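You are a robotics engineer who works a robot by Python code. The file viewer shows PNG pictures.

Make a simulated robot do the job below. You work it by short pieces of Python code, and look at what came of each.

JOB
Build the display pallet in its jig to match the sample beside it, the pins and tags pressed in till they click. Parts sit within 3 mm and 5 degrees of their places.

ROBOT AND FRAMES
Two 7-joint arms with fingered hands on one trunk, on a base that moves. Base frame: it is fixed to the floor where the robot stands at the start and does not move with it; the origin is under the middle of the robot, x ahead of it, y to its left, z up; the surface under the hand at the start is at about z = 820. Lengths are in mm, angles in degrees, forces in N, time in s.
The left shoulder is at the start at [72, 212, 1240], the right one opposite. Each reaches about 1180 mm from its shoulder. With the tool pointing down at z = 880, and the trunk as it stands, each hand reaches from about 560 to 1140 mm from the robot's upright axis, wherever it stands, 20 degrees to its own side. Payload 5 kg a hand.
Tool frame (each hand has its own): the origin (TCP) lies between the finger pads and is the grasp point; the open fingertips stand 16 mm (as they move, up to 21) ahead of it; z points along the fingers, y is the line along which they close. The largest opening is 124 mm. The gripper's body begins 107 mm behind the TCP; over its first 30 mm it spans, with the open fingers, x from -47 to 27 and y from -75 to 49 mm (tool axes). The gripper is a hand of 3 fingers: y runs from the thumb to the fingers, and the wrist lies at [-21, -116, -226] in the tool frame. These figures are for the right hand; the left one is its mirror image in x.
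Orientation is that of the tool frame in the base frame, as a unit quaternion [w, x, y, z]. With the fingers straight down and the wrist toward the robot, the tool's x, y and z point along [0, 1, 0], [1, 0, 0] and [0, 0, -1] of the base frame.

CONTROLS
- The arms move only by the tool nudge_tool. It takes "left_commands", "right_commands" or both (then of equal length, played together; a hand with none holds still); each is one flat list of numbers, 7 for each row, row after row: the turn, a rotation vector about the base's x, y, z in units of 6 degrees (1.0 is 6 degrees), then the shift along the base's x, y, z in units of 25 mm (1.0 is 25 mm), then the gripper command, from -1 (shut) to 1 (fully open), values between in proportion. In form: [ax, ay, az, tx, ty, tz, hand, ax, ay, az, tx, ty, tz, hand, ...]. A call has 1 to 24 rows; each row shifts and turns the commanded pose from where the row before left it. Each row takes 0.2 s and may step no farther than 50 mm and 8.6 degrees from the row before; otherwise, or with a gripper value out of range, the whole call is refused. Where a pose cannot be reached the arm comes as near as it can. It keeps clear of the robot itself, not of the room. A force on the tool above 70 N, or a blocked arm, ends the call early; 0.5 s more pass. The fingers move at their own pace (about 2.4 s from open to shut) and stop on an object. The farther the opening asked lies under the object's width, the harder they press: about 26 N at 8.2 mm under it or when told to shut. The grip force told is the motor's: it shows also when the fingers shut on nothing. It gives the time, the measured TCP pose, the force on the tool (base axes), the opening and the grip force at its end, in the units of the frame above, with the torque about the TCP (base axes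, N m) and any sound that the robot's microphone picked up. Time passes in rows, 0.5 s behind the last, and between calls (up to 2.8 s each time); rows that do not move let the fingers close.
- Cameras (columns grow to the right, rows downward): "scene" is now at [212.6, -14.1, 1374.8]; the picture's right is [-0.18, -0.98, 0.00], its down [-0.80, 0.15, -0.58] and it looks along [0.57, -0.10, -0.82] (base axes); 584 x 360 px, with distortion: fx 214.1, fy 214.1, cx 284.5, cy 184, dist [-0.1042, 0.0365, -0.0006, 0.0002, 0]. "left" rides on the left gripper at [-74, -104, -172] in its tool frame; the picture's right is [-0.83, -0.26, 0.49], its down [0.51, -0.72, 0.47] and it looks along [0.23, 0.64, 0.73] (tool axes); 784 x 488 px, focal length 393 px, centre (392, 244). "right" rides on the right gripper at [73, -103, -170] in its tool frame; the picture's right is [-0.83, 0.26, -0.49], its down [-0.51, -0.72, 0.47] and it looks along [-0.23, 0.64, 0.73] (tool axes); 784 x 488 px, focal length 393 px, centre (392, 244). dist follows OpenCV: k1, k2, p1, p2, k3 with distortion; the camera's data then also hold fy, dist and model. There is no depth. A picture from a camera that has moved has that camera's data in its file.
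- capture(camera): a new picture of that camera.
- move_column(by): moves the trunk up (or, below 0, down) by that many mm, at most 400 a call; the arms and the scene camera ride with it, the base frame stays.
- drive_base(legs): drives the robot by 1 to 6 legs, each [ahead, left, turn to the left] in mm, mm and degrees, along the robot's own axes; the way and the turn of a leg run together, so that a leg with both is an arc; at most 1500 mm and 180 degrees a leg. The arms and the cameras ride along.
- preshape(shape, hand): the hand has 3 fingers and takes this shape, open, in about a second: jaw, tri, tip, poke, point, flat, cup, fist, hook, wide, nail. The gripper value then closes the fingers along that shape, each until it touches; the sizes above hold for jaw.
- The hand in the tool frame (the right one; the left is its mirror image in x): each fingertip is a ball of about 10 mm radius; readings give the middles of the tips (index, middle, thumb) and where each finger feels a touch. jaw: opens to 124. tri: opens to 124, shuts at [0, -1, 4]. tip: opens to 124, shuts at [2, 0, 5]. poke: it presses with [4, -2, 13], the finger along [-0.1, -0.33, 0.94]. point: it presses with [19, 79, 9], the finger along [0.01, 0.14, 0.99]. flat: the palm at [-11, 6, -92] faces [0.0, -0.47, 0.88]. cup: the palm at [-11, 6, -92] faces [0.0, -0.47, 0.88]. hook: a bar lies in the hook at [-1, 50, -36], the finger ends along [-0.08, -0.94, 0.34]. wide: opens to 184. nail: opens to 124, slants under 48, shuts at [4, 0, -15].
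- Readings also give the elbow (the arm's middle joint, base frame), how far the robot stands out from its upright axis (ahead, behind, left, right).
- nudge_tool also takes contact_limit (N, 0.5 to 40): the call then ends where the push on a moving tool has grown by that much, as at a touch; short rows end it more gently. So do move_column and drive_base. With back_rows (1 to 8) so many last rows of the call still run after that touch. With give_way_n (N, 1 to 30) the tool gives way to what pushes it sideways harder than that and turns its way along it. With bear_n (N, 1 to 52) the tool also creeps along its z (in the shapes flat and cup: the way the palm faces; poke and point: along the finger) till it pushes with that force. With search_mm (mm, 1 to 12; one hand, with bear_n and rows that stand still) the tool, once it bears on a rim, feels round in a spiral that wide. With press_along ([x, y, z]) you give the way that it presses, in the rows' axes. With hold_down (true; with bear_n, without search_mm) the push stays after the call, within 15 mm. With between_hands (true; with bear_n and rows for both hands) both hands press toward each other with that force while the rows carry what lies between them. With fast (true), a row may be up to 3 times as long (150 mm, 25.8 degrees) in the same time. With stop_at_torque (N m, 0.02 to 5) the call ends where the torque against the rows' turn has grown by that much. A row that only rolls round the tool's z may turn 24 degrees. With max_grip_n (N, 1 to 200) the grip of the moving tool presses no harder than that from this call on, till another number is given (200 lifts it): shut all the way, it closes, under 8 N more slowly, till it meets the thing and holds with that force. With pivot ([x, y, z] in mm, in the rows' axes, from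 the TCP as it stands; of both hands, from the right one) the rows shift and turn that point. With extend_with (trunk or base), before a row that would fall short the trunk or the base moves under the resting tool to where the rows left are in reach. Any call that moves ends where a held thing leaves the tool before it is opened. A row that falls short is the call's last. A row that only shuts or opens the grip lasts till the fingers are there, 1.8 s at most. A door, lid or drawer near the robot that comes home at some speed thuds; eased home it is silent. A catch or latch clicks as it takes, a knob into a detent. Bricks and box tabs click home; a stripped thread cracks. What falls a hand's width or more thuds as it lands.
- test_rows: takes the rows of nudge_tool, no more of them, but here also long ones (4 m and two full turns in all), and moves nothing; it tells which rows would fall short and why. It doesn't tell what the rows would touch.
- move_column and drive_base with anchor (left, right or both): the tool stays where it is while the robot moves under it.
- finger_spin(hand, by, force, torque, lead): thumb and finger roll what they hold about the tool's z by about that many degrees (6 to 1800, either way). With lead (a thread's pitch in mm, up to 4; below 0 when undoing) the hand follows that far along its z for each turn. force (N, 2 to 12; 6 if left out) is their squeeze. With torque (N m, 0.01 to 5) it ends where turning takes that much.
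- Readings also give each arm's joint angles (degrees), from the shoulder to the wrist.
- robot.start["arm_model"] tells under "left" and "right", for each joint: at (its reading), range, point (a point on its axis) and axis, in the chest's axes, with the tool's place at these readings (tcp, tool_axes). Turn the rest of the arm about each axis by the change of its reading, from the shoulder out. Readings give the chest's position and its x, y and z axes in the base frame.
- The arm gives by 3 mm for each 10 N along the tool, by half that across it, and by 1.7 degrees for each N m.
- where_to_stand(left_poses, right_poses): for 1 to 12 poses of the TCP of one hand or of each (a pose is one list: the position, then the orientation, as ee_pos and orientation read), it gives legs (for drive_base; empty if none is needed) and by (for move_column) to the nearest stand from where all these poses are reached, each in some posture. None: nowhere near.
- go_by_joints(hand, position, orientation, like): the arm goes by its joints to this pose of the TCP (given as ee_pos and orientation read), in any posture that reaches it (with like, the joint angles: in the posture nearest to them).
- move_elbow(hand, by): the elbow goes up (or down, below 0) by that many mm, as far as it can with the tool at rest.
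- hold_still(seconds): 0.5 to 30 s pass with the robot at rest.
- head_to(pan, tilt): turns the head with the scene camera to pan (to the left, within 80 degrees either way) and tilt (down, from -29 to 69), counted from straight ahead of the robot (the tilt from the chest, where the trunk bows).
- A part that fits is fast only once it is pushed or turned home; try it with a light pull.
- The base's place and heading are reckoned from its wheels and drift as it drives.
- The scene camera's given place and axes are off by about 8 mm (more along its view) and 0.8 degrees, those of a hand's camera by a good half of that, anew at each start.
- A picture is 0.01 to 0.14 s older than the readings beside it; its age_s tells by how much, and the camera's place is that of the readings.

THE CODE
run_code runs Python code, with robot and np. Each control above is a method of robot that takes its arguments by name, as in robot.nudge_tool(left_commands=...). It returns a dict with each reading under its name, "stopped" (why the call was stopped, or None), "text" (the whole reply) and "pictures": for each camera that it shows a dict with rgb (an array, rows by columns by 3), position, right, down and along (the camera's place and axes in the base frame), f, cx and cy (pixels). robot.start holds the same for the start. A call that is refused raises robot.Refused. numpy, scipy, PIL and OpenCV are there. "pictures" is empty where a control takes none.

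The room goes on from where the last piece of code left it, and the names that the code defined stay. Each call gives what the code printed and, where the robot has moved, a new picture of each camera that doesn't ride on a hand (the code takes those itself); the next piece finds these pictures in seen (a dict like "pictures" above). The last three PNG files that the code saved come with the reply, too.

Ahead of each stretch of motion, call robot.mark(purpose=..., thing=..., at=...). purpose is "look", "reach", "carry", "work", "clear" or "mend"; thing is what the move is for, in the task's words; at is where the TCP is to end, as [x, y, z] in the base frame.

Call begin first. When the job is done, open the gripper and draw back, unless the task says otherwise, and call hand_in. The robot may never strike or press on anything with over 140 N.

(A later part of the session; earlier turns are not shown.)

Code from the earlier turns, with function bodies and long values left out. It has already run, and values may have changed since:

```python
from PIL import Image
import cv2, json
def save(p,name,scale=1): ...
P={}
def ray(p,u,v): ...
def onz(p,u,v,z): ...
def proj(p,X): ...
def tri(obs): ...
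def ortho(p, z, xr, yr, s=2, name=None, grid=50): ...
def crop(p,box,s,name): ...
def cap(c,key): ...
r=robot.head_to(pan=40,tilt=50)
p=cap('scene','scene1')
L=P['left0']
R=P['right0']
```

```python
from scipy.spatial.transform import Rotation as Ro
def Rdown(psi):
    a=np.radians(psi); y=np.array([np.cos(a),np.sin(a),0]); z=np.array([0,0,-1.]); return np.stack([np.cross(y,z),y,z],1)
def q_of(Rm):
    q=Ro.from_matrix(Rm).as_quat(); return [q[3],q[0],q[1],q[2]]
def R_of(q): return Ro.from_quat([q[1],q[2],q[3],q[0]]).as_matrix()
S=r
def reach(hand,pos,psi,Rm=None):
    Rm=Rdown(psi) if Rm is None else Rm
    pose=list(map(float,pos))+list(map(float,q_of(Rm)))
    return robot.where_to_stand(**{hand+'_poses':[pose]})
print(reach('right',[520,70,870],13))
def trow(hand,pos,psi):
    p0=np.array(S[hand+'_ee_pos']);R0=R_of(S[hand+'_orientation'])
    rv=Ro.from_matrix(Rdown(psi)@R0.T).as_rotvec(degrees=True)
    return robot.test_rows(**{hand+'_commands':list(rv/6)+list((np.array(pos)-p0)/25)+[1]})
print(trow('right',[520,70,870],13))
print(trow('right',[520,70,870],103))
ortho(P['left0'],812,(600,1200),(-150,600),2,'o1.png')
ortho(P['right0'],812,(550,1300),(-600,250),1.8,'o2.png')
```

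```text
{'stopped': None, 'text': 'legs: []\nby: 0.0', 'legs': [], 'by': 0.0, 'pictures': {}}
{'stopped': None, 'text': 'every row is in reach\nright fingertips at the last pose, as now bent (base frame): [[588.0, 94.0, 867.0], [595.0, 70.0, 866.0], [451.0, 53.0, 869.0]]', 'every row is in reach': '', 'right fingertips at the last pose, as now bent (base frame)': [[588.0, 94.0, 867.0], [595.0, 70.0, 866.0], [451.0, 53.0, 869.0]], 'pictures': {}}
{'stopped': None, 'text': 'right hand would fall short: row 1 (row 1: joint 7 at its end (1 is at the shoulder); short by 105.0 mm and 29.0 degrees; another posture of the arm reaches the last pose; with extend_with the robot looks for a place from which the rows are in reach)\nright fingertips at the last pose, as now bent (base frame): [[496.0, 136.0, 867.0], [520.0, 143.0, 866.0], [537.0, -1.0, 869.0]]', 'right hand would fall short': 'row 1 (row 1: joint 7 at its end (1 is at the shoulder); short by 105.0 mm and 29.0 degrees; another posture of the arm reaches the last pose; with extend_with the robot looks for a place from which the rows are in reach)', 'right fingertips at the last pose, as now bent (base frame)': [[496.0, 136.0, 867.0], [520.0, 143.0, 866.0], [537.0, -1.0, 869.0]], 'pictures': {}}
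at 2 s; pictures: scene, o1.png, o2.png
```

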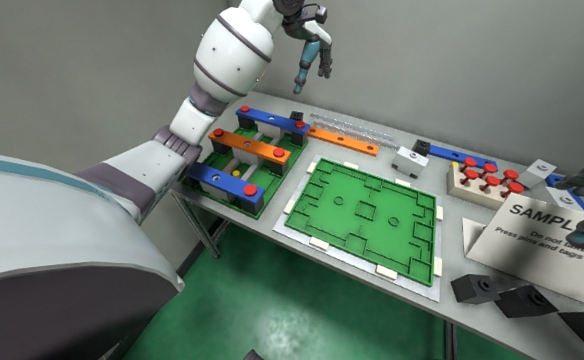

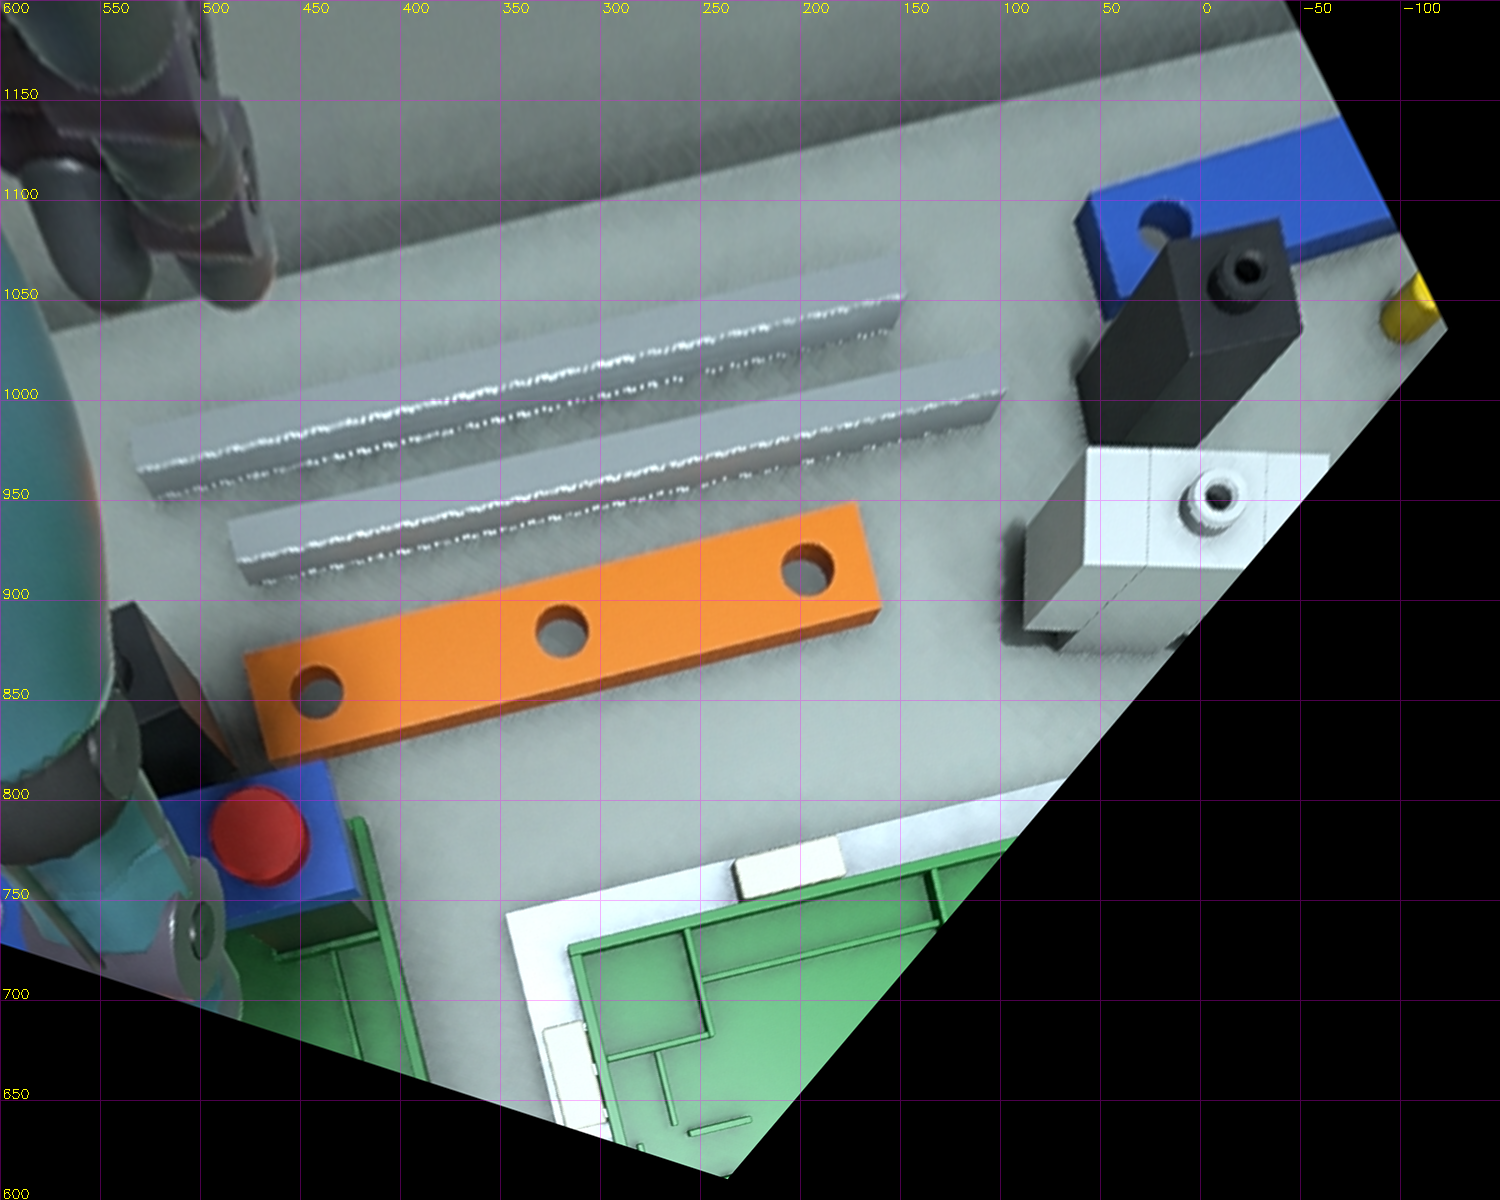

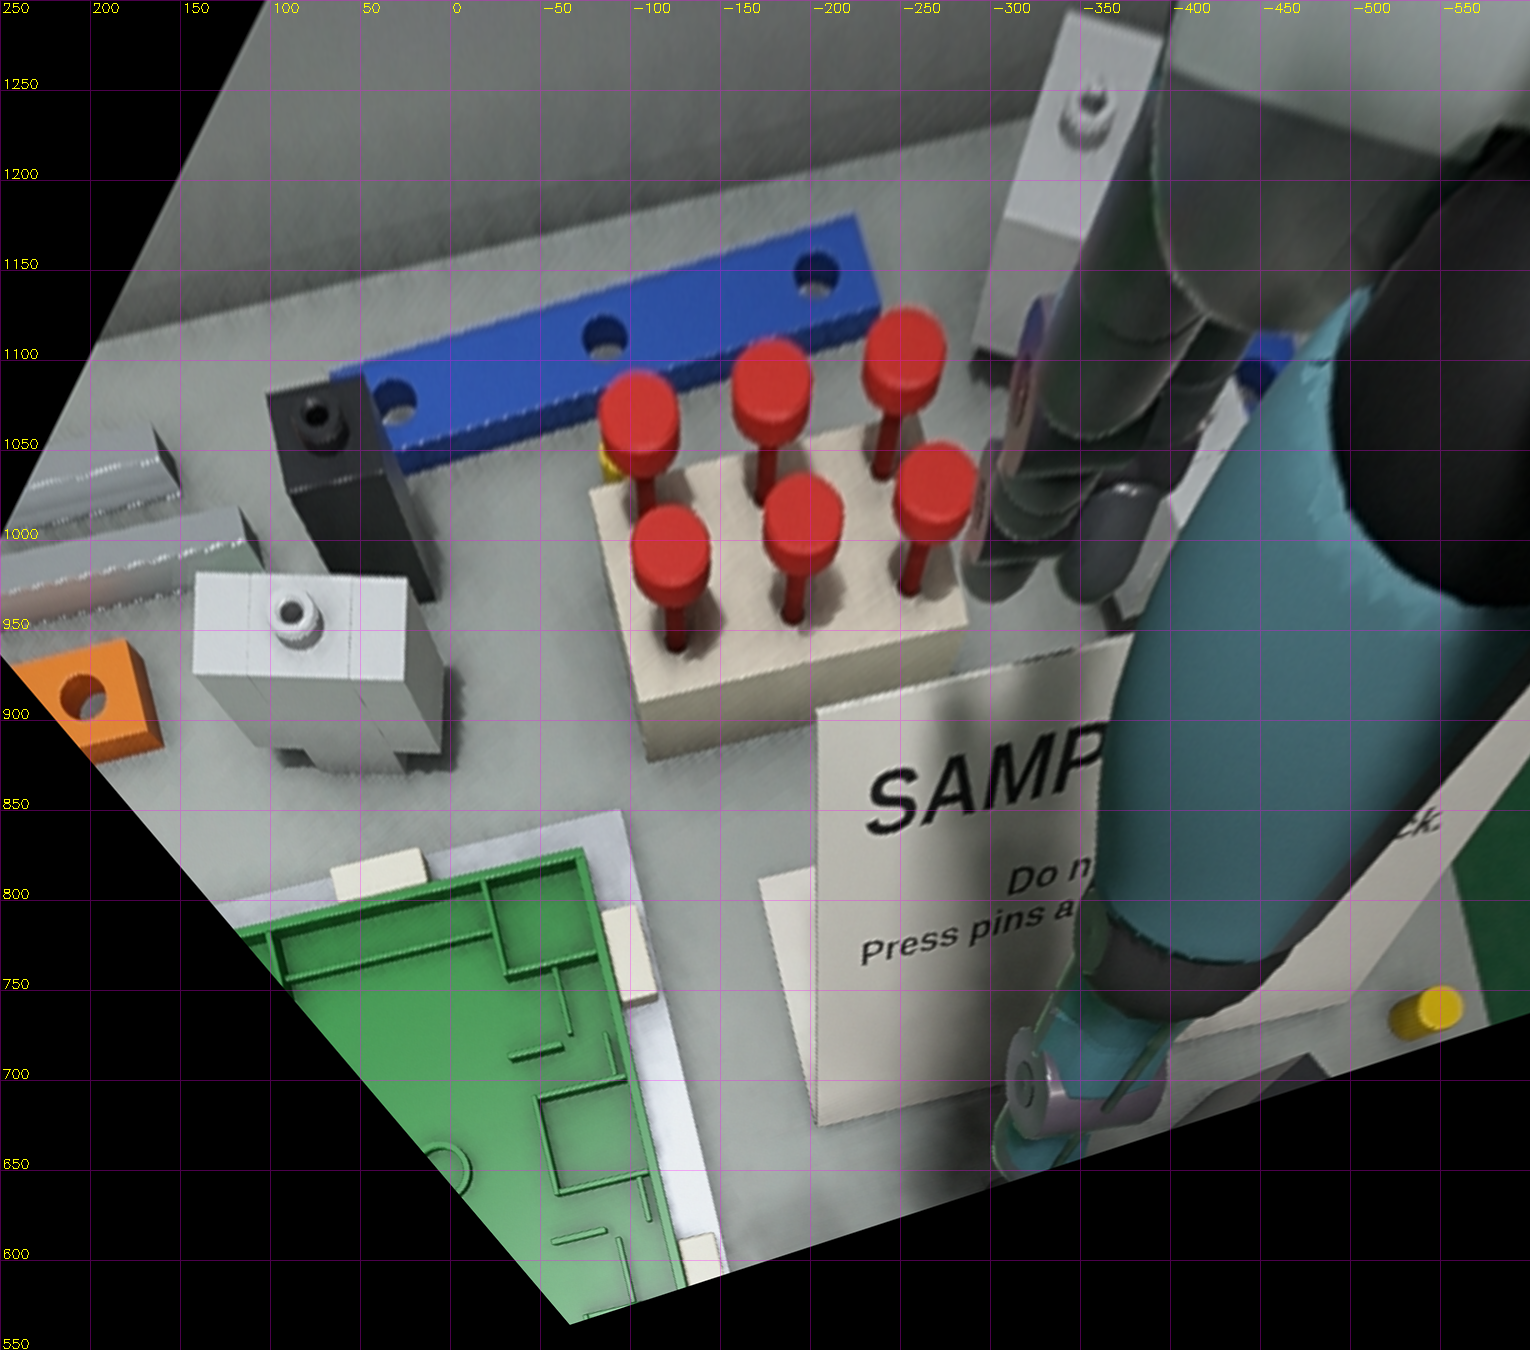

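```python
AM=robot.start['arm_model']
def fk(hand,q,st=None):
    st=S if st is None else st
    m=AM[hand]; T=np.eye(4); pts=[]
    for i in range(7):
        ax=np.array(m['axis'][i]);ax=ax/np.linalg.norm(ax); pt=np.array(m['point'][i])
        pts.append(T[:3,:3]@pt+T[:3,3])
        Rj=Ro.from_rotvec(ax*np.radians(q[i]-m['at'][i])).as_matrix()
        Tj=np.eye(4);Tj[:3,:3]=Rj;Tj[:3,3]=pt-Rj@pt
        T=T@Tj
    tcp=T[:3,:3]@np.array(m['tcp'])+T[:3,3]; Rt=T[:3,:3]@np.array(m['tool_axes']).T
    Rc=np.array(st['chest axes']).T; pc=np.array(st['chest position'])
    return Rc@tcp+pc, Rc@Rt, np.array([Rc@p+pc for p in pts])
for h in ['left','right']:
    t,Rt,pts=fk(h,S[h+'_joint angles']); print(t,S[h+'_ee_pos']);print(np.round(Rt,3).tolist());print(pts)
S0=P['scene0'];S1=P['scene1']
print('sign TL',tri([(R,672/2,484/2),(S0,915/3,293/3)]), tri([(R,672/2,484/2),(S1,1532/3,578/3)]))
print('sign BL',tri([(R,507/2,825/2),(S0,940/3,478/3)]))
print('sign TR',onz(S0,1146/3,240/3,975))
print('pin head',tri([(R,617/2,336/2),(S0,836/3,299/3)]))
print('rack corner',tri([(R,544/2,402/2),(S0,826/3,345/3)]))
print('sample pin',tri([(L,883/2,794/2),(S0,322/3,450/3)]))
print('tray corner',tri([(L,1191/2,774/2),(S0,467/3,499/3)]),tri([(R,430/2,465/2),(S0,808/3,398/3)]))
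from scipy.optimize import least_squares
def ik(hand,pos,Rm,q0,elb=None,w=0.02,st=None):
    lo,hi=np.array(AM[hand]['range']).T
    q0=np.clip(np.array(q0,float),lo+1e-3,hi-1e-3)
    def f(q):
        t,Rt,pts=fk(hand,q,st)
        e=list(t-pos)+list(Ro.from_matrix(Rt@Rm.T).as_rotvec()*300)+list((q-q0)*w)
        if elb is not None: e.append((pts[3][2]-elb)*0.05)
        return e
    s=least_squares(f,q0,bounds=(lo,hi)); t,Rt,pts=fk(hand,s.x,st)
    return s.x,np.linalg.norm(t-pos),np.degrees(np.linalg.norm(Ro.from_matrix(Rt@Rm.T).as_rotvec())),pts
for h,pos,psis in [('right',[730,-532,830],[13,-30,-76,60,103]),('right',[1040,-90,830],[13,-76,103]),('right',[650,0,840],[13,-76,103]),('right',[1000,-480,830],[13,-76,103]),('left',[650,100,900],[13,-76,103]),('left',[1040,-90,830],[13,-76,103]),('left',[1105,-85,830],[13,-76]),('left',[600,250,900],[13,-76,103])]:
    for psi in psis:
        q=np.array(S[h+'_joint angles']);p0=np.array(S[h+'_ee_pos'])
        for k in np.linspace(0.2,1,5):
            q,e,ea,pts=ik(h,p0+(np.array(pos)-p0)*k,Rdown(psi*k),q)
        print(h,pos,psi,q,round(e,1),round(ea,1),'elbow',pts[3],'wrist',pts[5])
```

```text
[ 734.9  393.9 1095. ] [734.1, 394.1, 1095.0]
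[[0.001, 1.0, 0.0], [1.0, -0.001, 0.0], [0.0, 0.0, -1.0]]
[[  72.3  127.7 1239.6]
 [  72.3  211.5 1239.6]
 [ 142.   310.8 1162.9]
 [ 333.3  538.9 1005.5]
 [ 442.5  514.5 1098.9]
 [ 619.1  415.3 1320.5]
 [ 652.2  415.3 1276.6]]
[ 685.7 -218.8 1064.2] [684.9, -217.4, 1064.2]
[[0.0, 1.0, -0.0], [1.0, -0.0, -0.001], [-0.001, -0.0, -1.0]]
[[  72.3 -128.2 1239.6]
 [  72.3 -211.9 1239.6]
 [ 147.4 -324.8 1192.6]
 [ 352.9 -573.1 1094.7]
 [ 444.4 -476.8 1154.8]
 [ 570.1 -239.9 1289.8]
 [ 603.2 -239.9 1245.9]]
sign TL (array([ 742.8, -172.9, 1025.8]), [1.9, 1.9]) (array([ 756.3, -174.4, 1009.7]), [3.1, 3.1])
sign BL (array([ 669.7, -199.2,  837.1]), [2.6, 2.6])
sign TR [ 892.9 -508.   975. ]
pin head (array([ 885.2, -122.3,  930.7]), [7.0, 7.0])
rack corner (array([ 857.3, -105.8,  886.7]), [8.3, 8.3])
sample pin (array([738.3, 431.3, 938.7]), [2.7, 2.7])
tray corner (array([714.2, 316.8, 863.4]), [1.1, 1.1]) (array([812.2, -74.2, 847. ]), [7.0, 7.0])
right [730, -532, 830] 13 [ 109.9   76.3 -103.7   93.   -98.1   32.6 -172. ] 0.2 0.1 elbow [ 217.5 -668.4 1212.6] wrist [ 621.8 -578.4 1055.5]
right [730, -532, 830] -30 [  61.9   68.7  -43.8  100.9 -140.8   67.  -117.2] 0.0 0.0 elbow [ 206.1 -648.6 1092.6] wrist [ 619.1 -492.6 1055.6]
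right [730, -532, 830] -76 [  67.2   56.8  -43.5   95.7 -151.1  101.1  -81.6] 0.0 0.0 elbow [ 274.2 -598.8 1040.3] wrist [ 681.3 -424.8 1055.6]
right [730, -532, 830] 60 [ 137.7   68.3 -147.   100.1 -121.1    9.5 -172. ] 66.5 26.5 elbow [ 265.6 -649.1 1280.1] wrist [ 590.4 -521.5 1007.1]
right [730, -532, 830] 103 [  99.7   33.9 -147.     2.  -164.  -109.3 -133.1] 43.6 16.1 elbow [ 452.8 -462.2 1088.8] wrist [ 802.8 -717.9  997.3]
right [1040, -90, 830] 13 [  93.4   12.2  -55.3   43.  -134.2   54.8 -167.5] 0.0 0.0 elbow [ 514.4 -284.2 1067.9] wrist [ 932.  -136.8 1055.6]
right [1040, -90, 830] -76 [ 103.8   -9.6  -66.8    9.  -154.4   81.3  -80.6] 25.5 3.9 elbow [ 529.1  -99.3 1145.8] wrist [ 951.     4.8 1059.4]
right [1040, -90, 830] 103 [ 108.7    4.4 -147.     9.7 -164.   -73.9 -113.8] 60.2 16.4 elbow [ 541.3 -228.7 1139.9] wrist [ 973.4 -240.8 1042.9]
right [650, 0, 840] 13 [  73.5   33.4  -63.1  119.4 -153.3   85.8 -123.6] 0.0 0.0 elbow [ 385.2 -448.4  963.3] wrist [ 542.   -46.8 1065.6]
right [650, 0, 840] -76 [ 106.7   17.5  -99.1  100.9 -114.6  115.   -20.4] 0.0 0.0 elbow [ 530.5 -322.  1149.6] wrist [ 601.3  107.2 1065.5]
right [650, 0, 840] 103 [ 138.2   20.6 -147.   100.8 -164.   -23.2 -119.6] 21.5 9.2 elbow [ 507.4 -362.1 1374.8] wrist [ 677.5 -120.8 1044.4]
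right [1000, -480, 830] 13 [ 112.1   43.9 -108.3   54.7  -90.    30.8 -172. ] 24.5 8.0 elbow [ 438.2 -519.2 1196.1] wrist [ 855.9 -484.3 1052.7]
right [1000, -480, 830] -76 [  97.6   20.3  -52.8   26.2 -161.3   79.   -98. ] 0.0 0.0 elbow [ 511.8 -351.2 1106.9] wrist [ 951.3 -372.9 1055.6]
right [1000, -480, 830] 103 [ 104.8   24.4 -147.     2.  -164.   -87.  -129.3] 80.2 19.8 elbow [ 499.4 -391.8 1115.5] wrist [ 892.3 -584.9 1047.4]
left [650, 100, 900] 13 [  57.1   24.   -35.1  125.2   10.  -110.4   52.1] 0.0 0.0 elbow [320.6 386.8 868.5] wrist [ 532.4   94.8 1125.5]
left [650, 100, 900] -76 [ 59.9  29.8 -25.1 110.9  68.2 -92.4 -30.3] 0.0 0.0 elbow [328.8 435.8 901.9] wrist [ 642.7  217.5 1125.5]
left [650, 100, 900] 103 [ 114.9   26.9 -100.8   99.6   84.1 -115.   172. ] 14.8 4.3 elbow [ 514.2  396.6 1216.1] wrist [ 673.2   -7.2 1127.1]
left [1040, -90, 830] 13 [ 99.8 -15.5 -39.4  12.9   7.5 -55.7  45.8] 0.1 0.0 elbow [ 514.7   61.3 1130.9] wrist [ 922.3  -95.1 1055.5]
left [1040, -90, 830] -76 [102.2  -8.4 -36.2   9.   68.  -61.2 -72.5] 44.6 6.6 elbow [ 534.1  120.7 1146.6] wrist [ 960.5   36.9 1060.8]
left [1040, -90, 830] 103 [102.5 -20.2 -38.4   8.9   3.1 -92.6 127.2] 89.7 14.2 elbow [ 506.4   25.5 1155.4] wrist [ 907.3 -146.2 1077.7]
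left [1105, -85, 830] 13 [101.7 -14.7 -45.5   9.   14.  -47.9  45.9] 41.2 5.0 elbow [ 519.    65.7 1143. ] wrist [ 931.5  -68.9 1053.8]
left [1105, -85, 830] -76 [102.2  -8.1 -30.1   8.9  62.4 -56.8 -74. ] 84.6 12.1 elbow [ 535.4  126.3 1148.1] wrist [ 963.1   47.6 1063.6]
left [600, 250, 900] 13 [  43.2   37.3  -16.7  134.    20.4 -103.9   45.5] 0.0 0.0 elbow [212.3 493.2 877.4] wrist [ 482.4  244.8 1125.5]
left [600, 250, 900] -76 [ 48.1  40.8  -9.4 115.1  78.1 -95.  -39.8] 0.0 0.0 elbow [236.5 519.6 910.6] wrist [ 592.7  367.5 1125.5]
left [600, 250, 900] 103 [ 114.8   46.  -101.8  115.5   78.4 -115.   172. ] 3.2 0.9 elbow [ 429.4  531.1 1218.1] wrist [ 608.1  136.3 1126.3]
at 2 s; pictures: none, as the robot has not moved
```

```python
ST={}  # state for each picture
def rec(key,st): ST[key]={k:st[k] for k in st if k not in('pictures','text','arm_model')}
for k in ['scene0','left0','right0']: rec(k,robot.start)
rec('scene1',S)
def cap(c,key):
    p=robot.capture(camera=c)['pictures'][c]; P[key]=p; rec(key,S); return p
def show(r,hands=('left','right')):
    s='t=%.1f stopped=%s'%(r['time'],r['stopped'])
    for h in hands:
        Rm=R_of(r[h+'_orientation']); psi=np.degrees(np.arctan2(Rm[1,1],Rm[0,1])); tilt=np.degrees(np.arccos(min(1,-Rm[2,2])))
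        s+='\n %s pos %s psi %.1f tilt %.1f F %s T %s w %.1f g %.1f q %s elbow %s'%(h,r[h+'_ee_pos'],psi,tilt,r[h+'_wrist_force'],r[h+'_torque'],r[h+'_gripper_width'],r[h+'_gripper_force'],r[h+'_joint angles'],r[h+'_elbow'])
    known={'stopped','text','time','pictures','trunk travel left (down, up)','robot x, y, heading','stands out','chest position','chest axes','head pan, tilt'}
    for k in r:
        if k in known: continue
        if any(k==h+'_'+n for h in('left','right') for n in['ee_pos','orientation','wrist_force','torque','gripper_width','gripper_force','shape','fingertips','joint angles','elbow']): continue
        s+='\n  %s: %s'%(k,r[k])
    print(s)
robot.mark(purpose='look',thing='parts behind the sign',at=[685,-217,1189])
S=robot.move_column(by=125); show(S); print(S['chest position'],S['chest axes'],S['stands out'],S['trunk travel left (down, up)'],S['robot x, y, heading'])
S=robot.head_to(pan=-15,tilt=50)
save(cap('scene','scene2'),'a.png',3);save(cap('left','left2'),'b.png',2);save(cap('right','right2'),'c.png',2)
print({k:v for k,v in P['scene2'].items() if k!='rgb'})
```

```text
t=3.7 stopped=None
 left pos [737.0, 394.8, 1217.5] psi 0.0 tilt 0.2 F [0.5, 1.0, 1.5] T [0.01, 0.01, -0.01] w 123.7 g 0.0 q [56.2, 42.9, -15.6, 99.8, 44.6, -97.4, 18.3] elbow [297.6, 529.1, 1161.6]
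 right pos [687.9, -219.3, 1188.2] psi -0.0 tilt 0.2 F [0.0, -0.8, 1.5] T [0.0, 0.06, 0.04] w 123.8 g 0.0 q [77.7, 52.7, -59.1, 113.9, -126.3, 85.9, -126.9] elbow [310.2, -573.2, 1280.9]
[-10.1, 0.3, 1377.6] [[0.9898, 0.0, -0.1423], [0.0, 1.0, -0.0001], [0.1423, 0.0001, 0.9898]] [832.0, 260.0, 623.0, 666.0] [-559.0, 4.0] [-2.7, -0.1, 0.1]
{'position': array([ 115.2,  -21.7, 1531.3]), 'right': array([-0.3, -1. ,  0. ]), 'down': array([-0.7,  0.2, -0.6]), 'along': array([ 0.6, -0.2, -0.8]), 'f': 214.1, 'cx': 284.5, 'cy': 184.0, 'fy': 214.1, 'dist': array([-0.1,  0. , -0. ,  0. ,  0. ]), 'model': 'radial', 'age_s': 0.105}
at 5 s; pictures: scene, a.png, b.png, c.png
```

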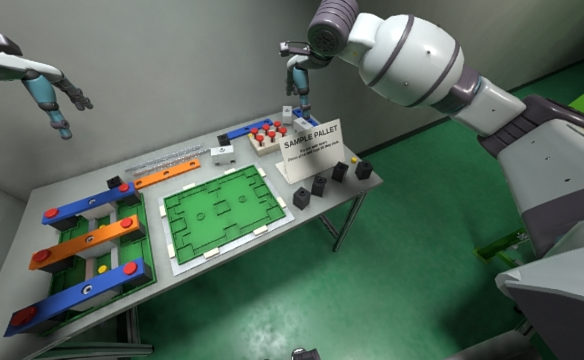

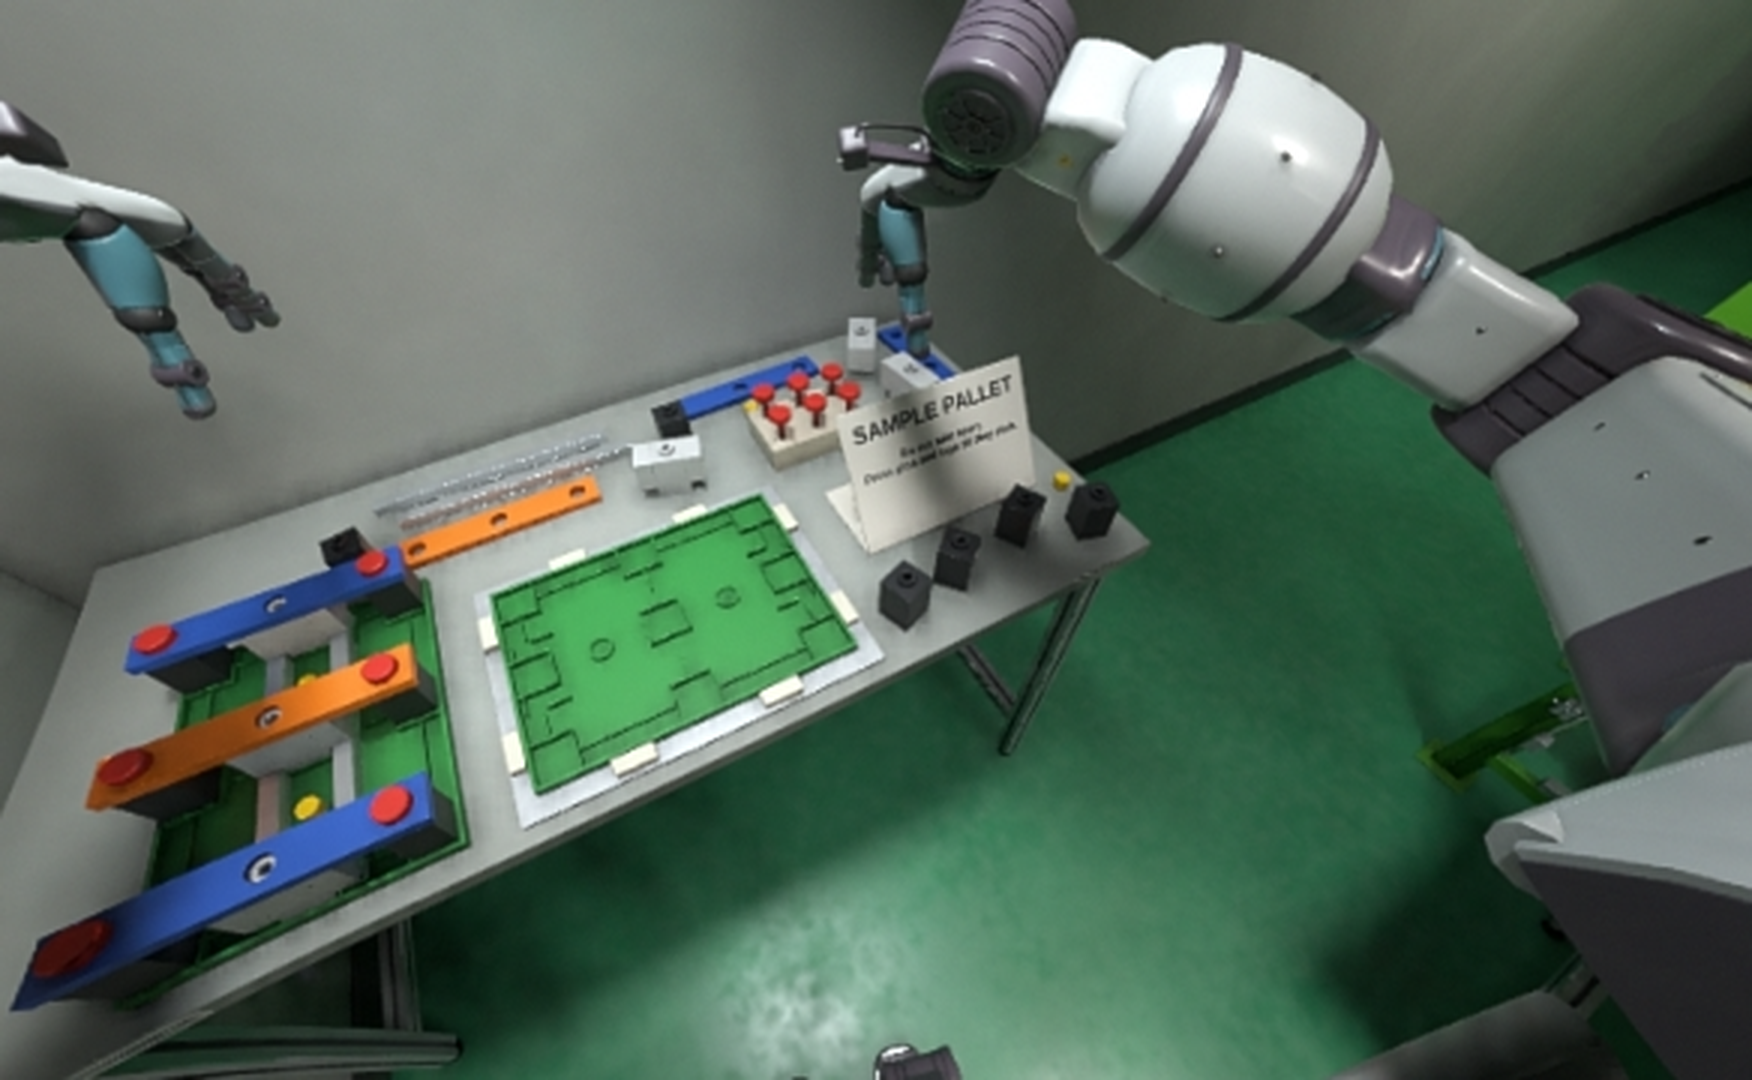

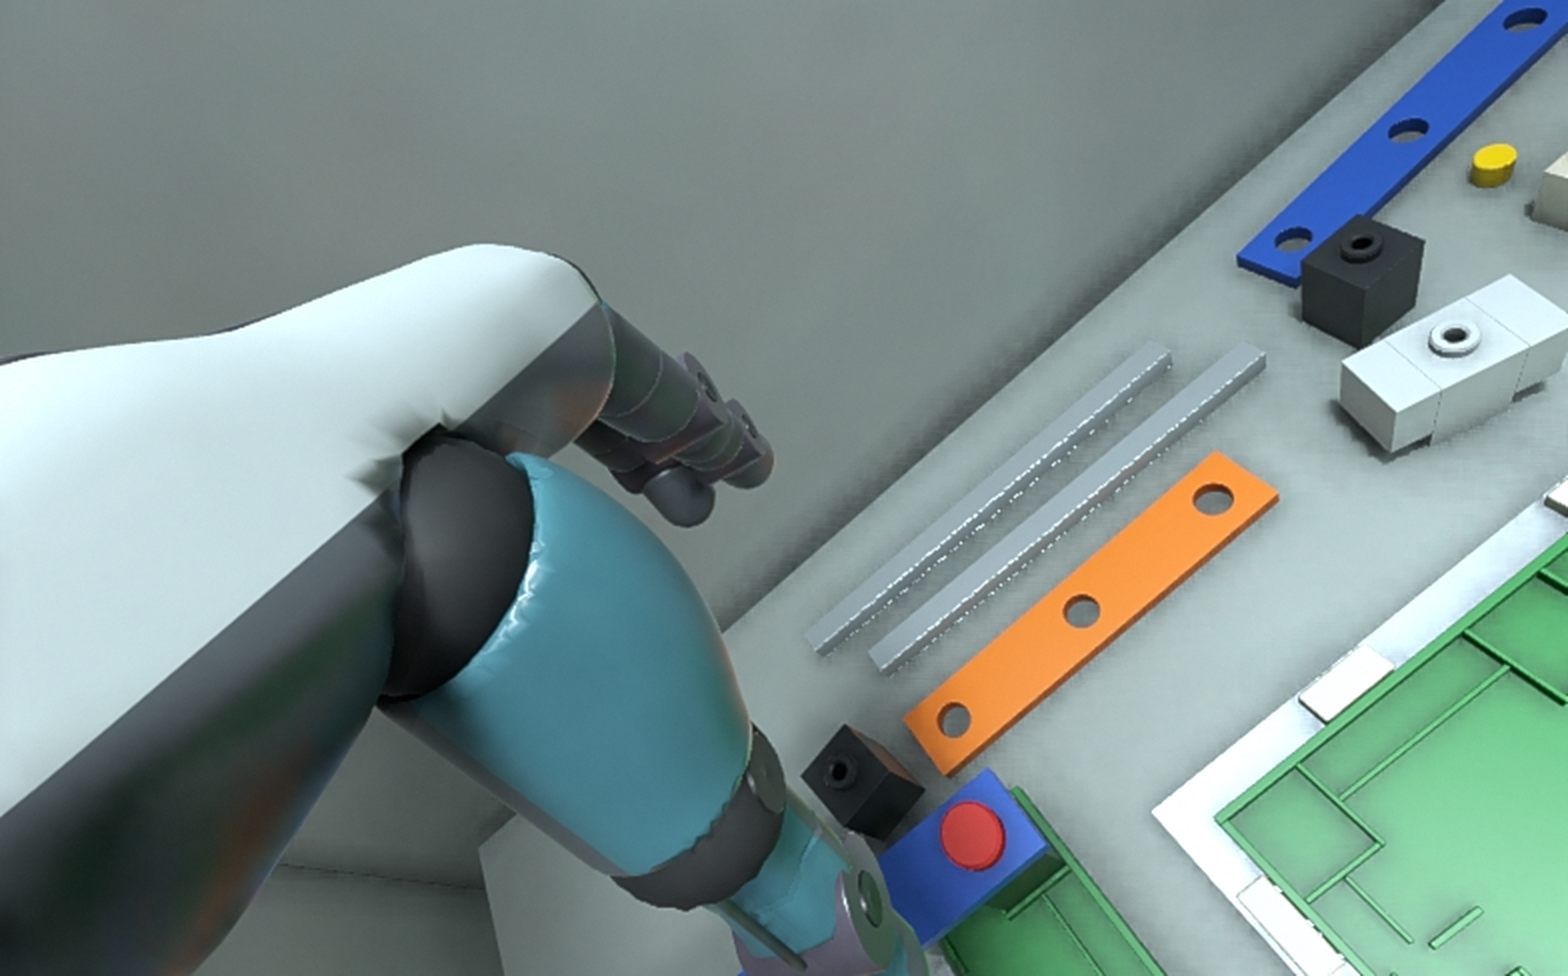

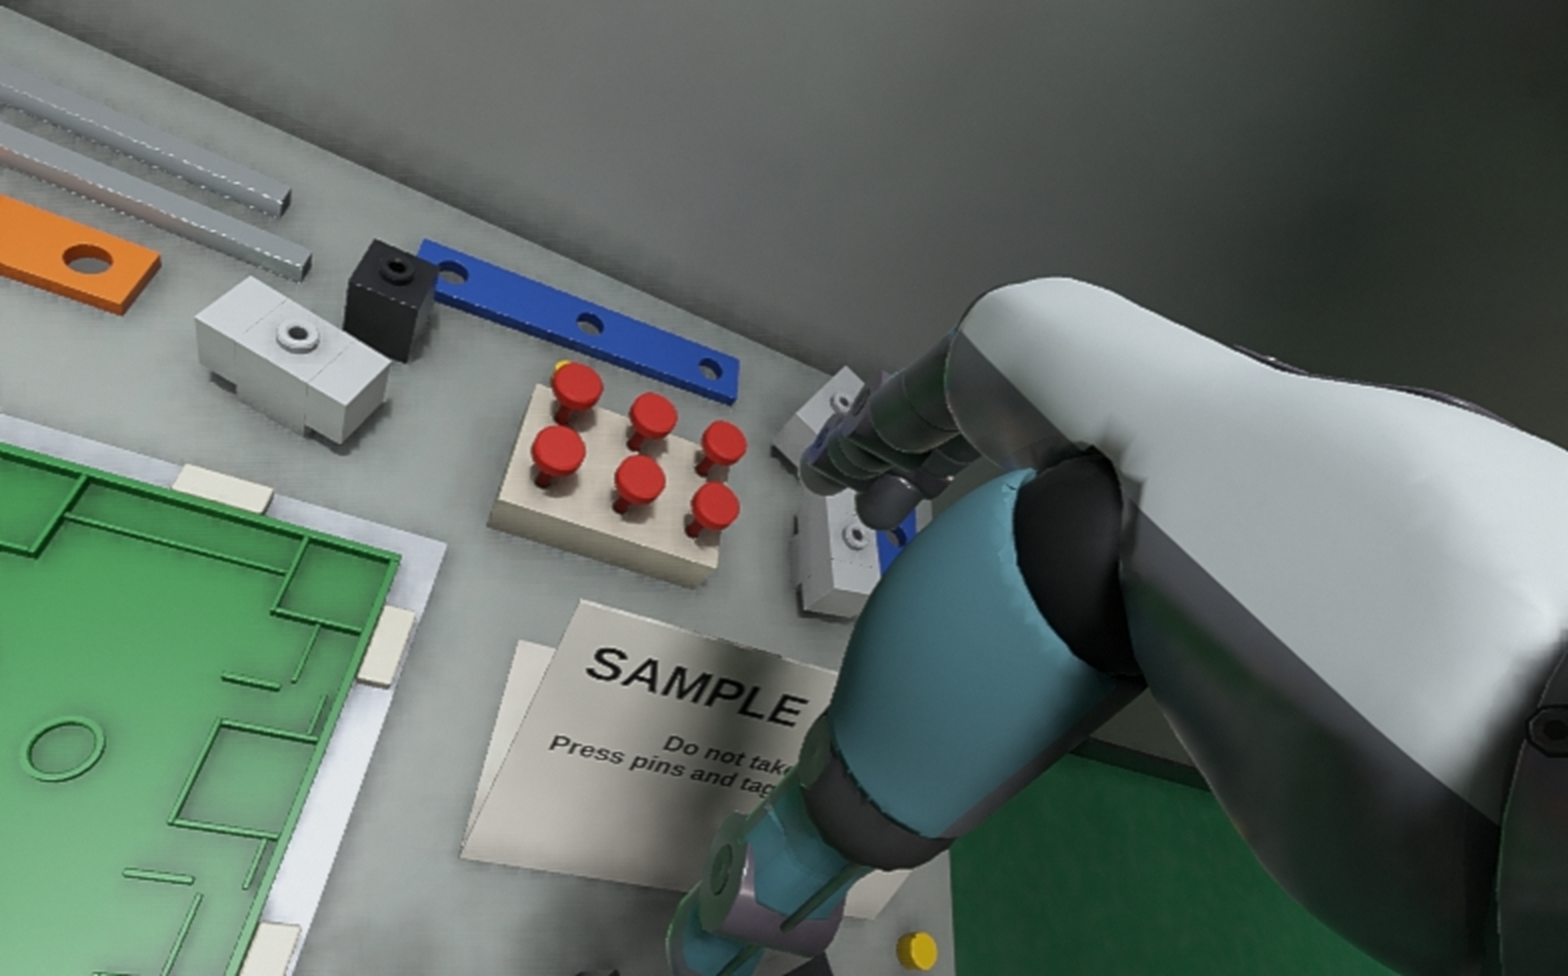

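```python
CAL={'left':np.zeros(6),'right':np.zeros(6),'scene':np.zeros(6)}
BASE={}  # per-picture base correction key
def camname(key): return 'left' if key.startswith('l') else 'right' if key.startswith('r') else 'scene'
def C(key,cal=None,dp=None):
    p=dict(P[key]); c=CAL[camname(key)] if cal is None else cal
    if dp is not None: c=c+dp
    M=np.stack([p['right'],p['down'],p['along']],1); U,_,Vt=np.linalg.svd(M); M=U@Vt
    p['position']=np.array(p['position'])+M@c[:3]
    M=M@Ro.from_rotvec(np.radians(c[3:6])).as_matrix()
    p['right'],p['down'],p['along']=M.T
    return p
obs={
'w1boss':{'left0':(1489,173),'left2':(1455,335),'right0':(304,187),'right2':(298,333),'scene0':(694,335),'scene1':(1241,463),'scene2':(667,447)},
'k1boss':{'left0':(1372,82),'left2':(1361,242),'right0':(423,126),'right2':(397,266)},
'oR':{'left0':(1193,399),'left2':(1212.5,498.5),'right0':(49,103),'right2':(87,258),'scene0':(586,384),'scene1':(1110,443),'scene2':(577,490)},
'oM':{'left0':(1036,536),'left2':(1081,610.5),'scene0':(489,412),'scene1':(1022,416),'scene2':(499,518)},
'oL':{'left0':(885,666),'left2':(954.5,719.5),'scene0':(390,443),'scene1':(937,392),'scene2':(417,548)},
'oFR':{'left0':(1200,346),'left2':(1218,451),'right0':(139,105),'right2':(161,255)},
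'oNR':{'left0':(1271,388),'left2':(1279,494),'right0':(91,156),'right2':(123,305)},
'jigFL':{'left0':(1114,768),'left2':(1151,811),'scene0':(451,500),'scene1':(948,463),'scene2':(474,593)},
'jigFR':{'right0':(482,456),'right2':(447,543),'scene0':(818,387),'scene1':(1325,584)},
'trayFL':{'left0':(1190,774),'left2':(1215,820),'scene0':(467,499),'scene1':(962,472),'scene2':(489,594)},
'trayFR':{'right0':(430,464),'right2':(401,556),'scene0':(808,398),'scene1':(1310,586),'scene2':(762,492)},
'jigNL':{'scene0':(483,796),'scene1':(817,690),'scene2':(523,828)},
'jigNR':{'scene0':(956,609),'scene1':(1318,905),'scene2':(885,657)},
'w1FL':{'left0':(1347,218),'left2':(1340,364),'right0':(247,122),'right2':(251,277)},
'w1NL':{'left0':(1414,268),'left2':(1394,412),'right0':(177,161),'right2':(195,317)},
'w1FR':{'left0':(1556,101),'left2':(1510,275),'right0':(416,232),'right2':(389,362)},
'w1NR':{'right0':(363,277),'right2':(345,406)},
'b1M':{'left2':(1408,129),'right0':(637,226),'right2':(590,323),'scene0':(787,275),'scene1':(1365,464),'scene2':(741,385)},
'b1R':{'left2':(1525,19),'right0':(770,284),'right2':(710,369)},
'b1L':{'left2':(1293,238),'right0':(481,157),'right2':(452,271)},
'b1FL':{'left0':(1225,130),'left2':(1238,257),'right2':(426,239)},
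'tag1':{'left2':(1494,157),'scene0':(799,297),'scene1':(1363,492)},
'tag2':{'right0':(1042,941),'right2':(919,949),'scene0':(1181,403),'scene2':(1062,478)},
'p1':{'right0':(617,336),'right2':(558,448),'scene0':(836,299),'scene1':(1414,521),'scene2':(779,412)},
'p2':{'right0':(712,377),'right2':(640,478),'scene0':(881,288),'scene1':(1479,541),'scene2':(814,401)},
'p3':{'right0':(798,414),'right2':(716,504),'scene0':(924,278),'scene1':(1548,561),'scene2':(848,390)},
'p4':{'right0':(636,269),'right2':(577,383),'scene0':(818,274),'scene1':(1409,486),'scene2':(763,392)},
'p5':{'right0':(723,309),'right2':(653,413),'scene0':(861,264),'scene1':(1469,503),'scene2':(798,381)},
'p6':{'right0':(803,346),'right2':(724,441),'scene0':(902,255),'scene1':(1534,522),'scene2':(832,370)},
'spin':{'left0':(883,794),'left2':(970,835),'scene0':(322,450),'scene1':(900,371),'scene2':(371,561)},
'spin2':{'scene0':(313,580),'scene1':(836,456),'scene2':(378,667)},
'spin3':{'scene0':(303,759),'scene1':(750,568),'scene2':(389,803)},
'signTL':{'right0':(672,484),'right2':(581,600),'scene0':(915,293),'scene1':(1532,578),'scene2':(836,414)},
'signBL':{'right0':(507,825),'right2':(460,857),'scene0':(940,478),'scene1':(1397,772),'scene2':(868,551)},
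'signTR':{'scene0':(1146,240),'scene2':(1018,355)},
'rackNL':{'right0':(544,402),'right2':(501,499),'scene0':(826,345),'scene2':(771,445)},
'rackFL':{'right0':(583,279),'right2':(537,384)},
'ringR':{'right2':(62,747),'scene0':(759,521),'scene1':(1181,663),'scene2':(727,597)},
'ringL':{'scene0':(599,575),'scene1':(1015,601),'scene2':(602,649)},
'w2boss':{'right0':(924,317),'right2':(842,401),'scene0':(938,213),'scene1':(1629,500),'scene2':(862,329)},
'w3boss':{'right2':(857,534),'scene1':(1700,597),'scene2':(911,368)},
'k2':{'left2':(839,769),'scene0':(293,429),'scene1':(889,345),'scene2':(341,545)},
'k3':{'scene0':(994,509),'scene1':(1457,854),'scene2':(908,577)},
'k4':{'scene0':(1065,463),'scene1':(1613,897),'scene2':(961,540)},
'k5':{'scene0':(1146,419),'scene2':(1026,497)},
'k6':{'scene0':(1238,421),'scene2':(1100,494)},
}
sc=lambda k:3. if k[0]=='s' else 2.
names=list(obs)
X0=np.array([tri([(P[k],u/sc(k),v/sc(k)) for k,(u,v) in obs[n].items()])[0] for n in names])
def res(x):
    cal={'left':x[:6],'right':x[6:12],'scene':x[12:18]}; X=x[18:].reshape(-1,3); e=[]
    cams={k:C(k,cal[camname(k)]) for k in P}
    for i,n in enumerate(names):
        for k,(u,v) in obs[n].items(): e+=list((proj(cams[k],X[i])-np.array([u,v])/sc(k))/0.4)
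    e+=list(x[:18]/np.array([3,3,3,.3,.3,.3]*2+[5,5,8,.5,.5,.5]))
    return np.array(e)
s=least_squares(res,np.r_[np.zeros(18),X0.ravel()],loss='soft_l1')
np.set_printoptions(precision=2,suppress=True,linewidth=160)
print(s.x[:18].reshape(3,6), np.std(s.fun)*0.4)
XB=dict(zip(names,s.x[18:].reshape(-1,3)))
i=0
for n in names:
    m=2*len(obs[n]); print(n,XB[n].round(1),np.abs(s.fun[i:i+m]*0.4).max().round(1)); i+=m
CAL={'left':s.x[:6].copy(),'right':s.x[6:12].copy(),'scene':s.x[12:18].copy()}
```

```text
[[ -1.55  -0.84   3.39  -0.15   0.14   0.28]
 [ -2.74  -5.52 -12.98   0.01   0.3   -0.21]
 [ -6.53   3.31  11.49  -0.18   0.59   0.01]] 0.3631342771491297
w1boss [891.3  54.4 894.2] 0.5
k1boss [982.7  42.6 894.8] 0.6
oR [902.8 203.3 829.9] 0.8
oM [871.9 320.6 834.1] 0.5
oL [843.5 436.7 833.6] 0.3
oFR [934.1 179.2 829.1] 1.2
oNR [885.7 167.6 827.6] 1.5
jigFL [740.4 348.1 825.8] 0.4
jigFR [844.1 -89.1 827.5] 1.7
trayFL [720.1 318.4 843.4] 0.4
trayFR [813.7 -71.3 841.4] 1.5
jigNL [398.7 265.  829.1] 0.2
jigNR [ 501.1 -166.6  833.4] 0.3
w1FL [917.4 103.3 885.2] 0.9
w1NL [870.3 105.  885.3] 1.3
w1FR [913.2   4.  886.7] 0.9
w1NR [867.4   6.  884.4] 0.4
b1M [1097.7  -81.5  832.4] 0.6
b1R [1131.7 -196.8  832.5] 0.2
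b1L [1063.4   33.8  831.8] 0.4
b1FL [1080.5   67.9  828.1] 0.7
tag1 [1028.1  -88.2  839.6] 0.3
tag2 [ 730.1 -527.1  838.5] 0.5
p1 [ 903.  -120.2  912.8] 0.2
p2 [ 915.5 -178.9  913.8] 0.3
p3 [ 931.2 -237.7  912.3] 0.5
p4 [ 962.8 -107.   911. ] 0.3
p5 [ 975.8 -165.3  911.9] 0.3
p6 [ 989.3 -223.8  912.2] 0.3
spin [749.1 438.2 916.2] 0.2
spin2 [583.1 398.6 915.2] 0.1
spin3 [419.3 360.9 913.7] 0.3
signTL [ 767.3 -173.7  998. ] 1.4
signBL [ 669.6 -198.8  826.3] 0.9
signTR [ 837.4 -467.9  997.5] 0.1
rackNL [ 873.  -104.1  866. ] 1.7
rackFL [984.  -78.4 859.3] 0.0
ringR [643.2   7.6 831.8] 0.4
ringL [605.1 173.9 829.1] 0.2
w2boss [1124.8 -313.1  897.2] 0.6
w3boss [ 998.8 -366.2  890.2] 0.8
k2 [829.9 514.2 883.1] 0.6
k3 [ 566.9 -213.7  895.3] 0.3
k4 [ 608.6 -302.4  891.5] 1.3
k5 [ 651.5 -412.9  900.4] 0.1
k6 [ 638.5 -523.9  892.6] 0.4
at 5 s; pictures: none, as the robot has not moved
```

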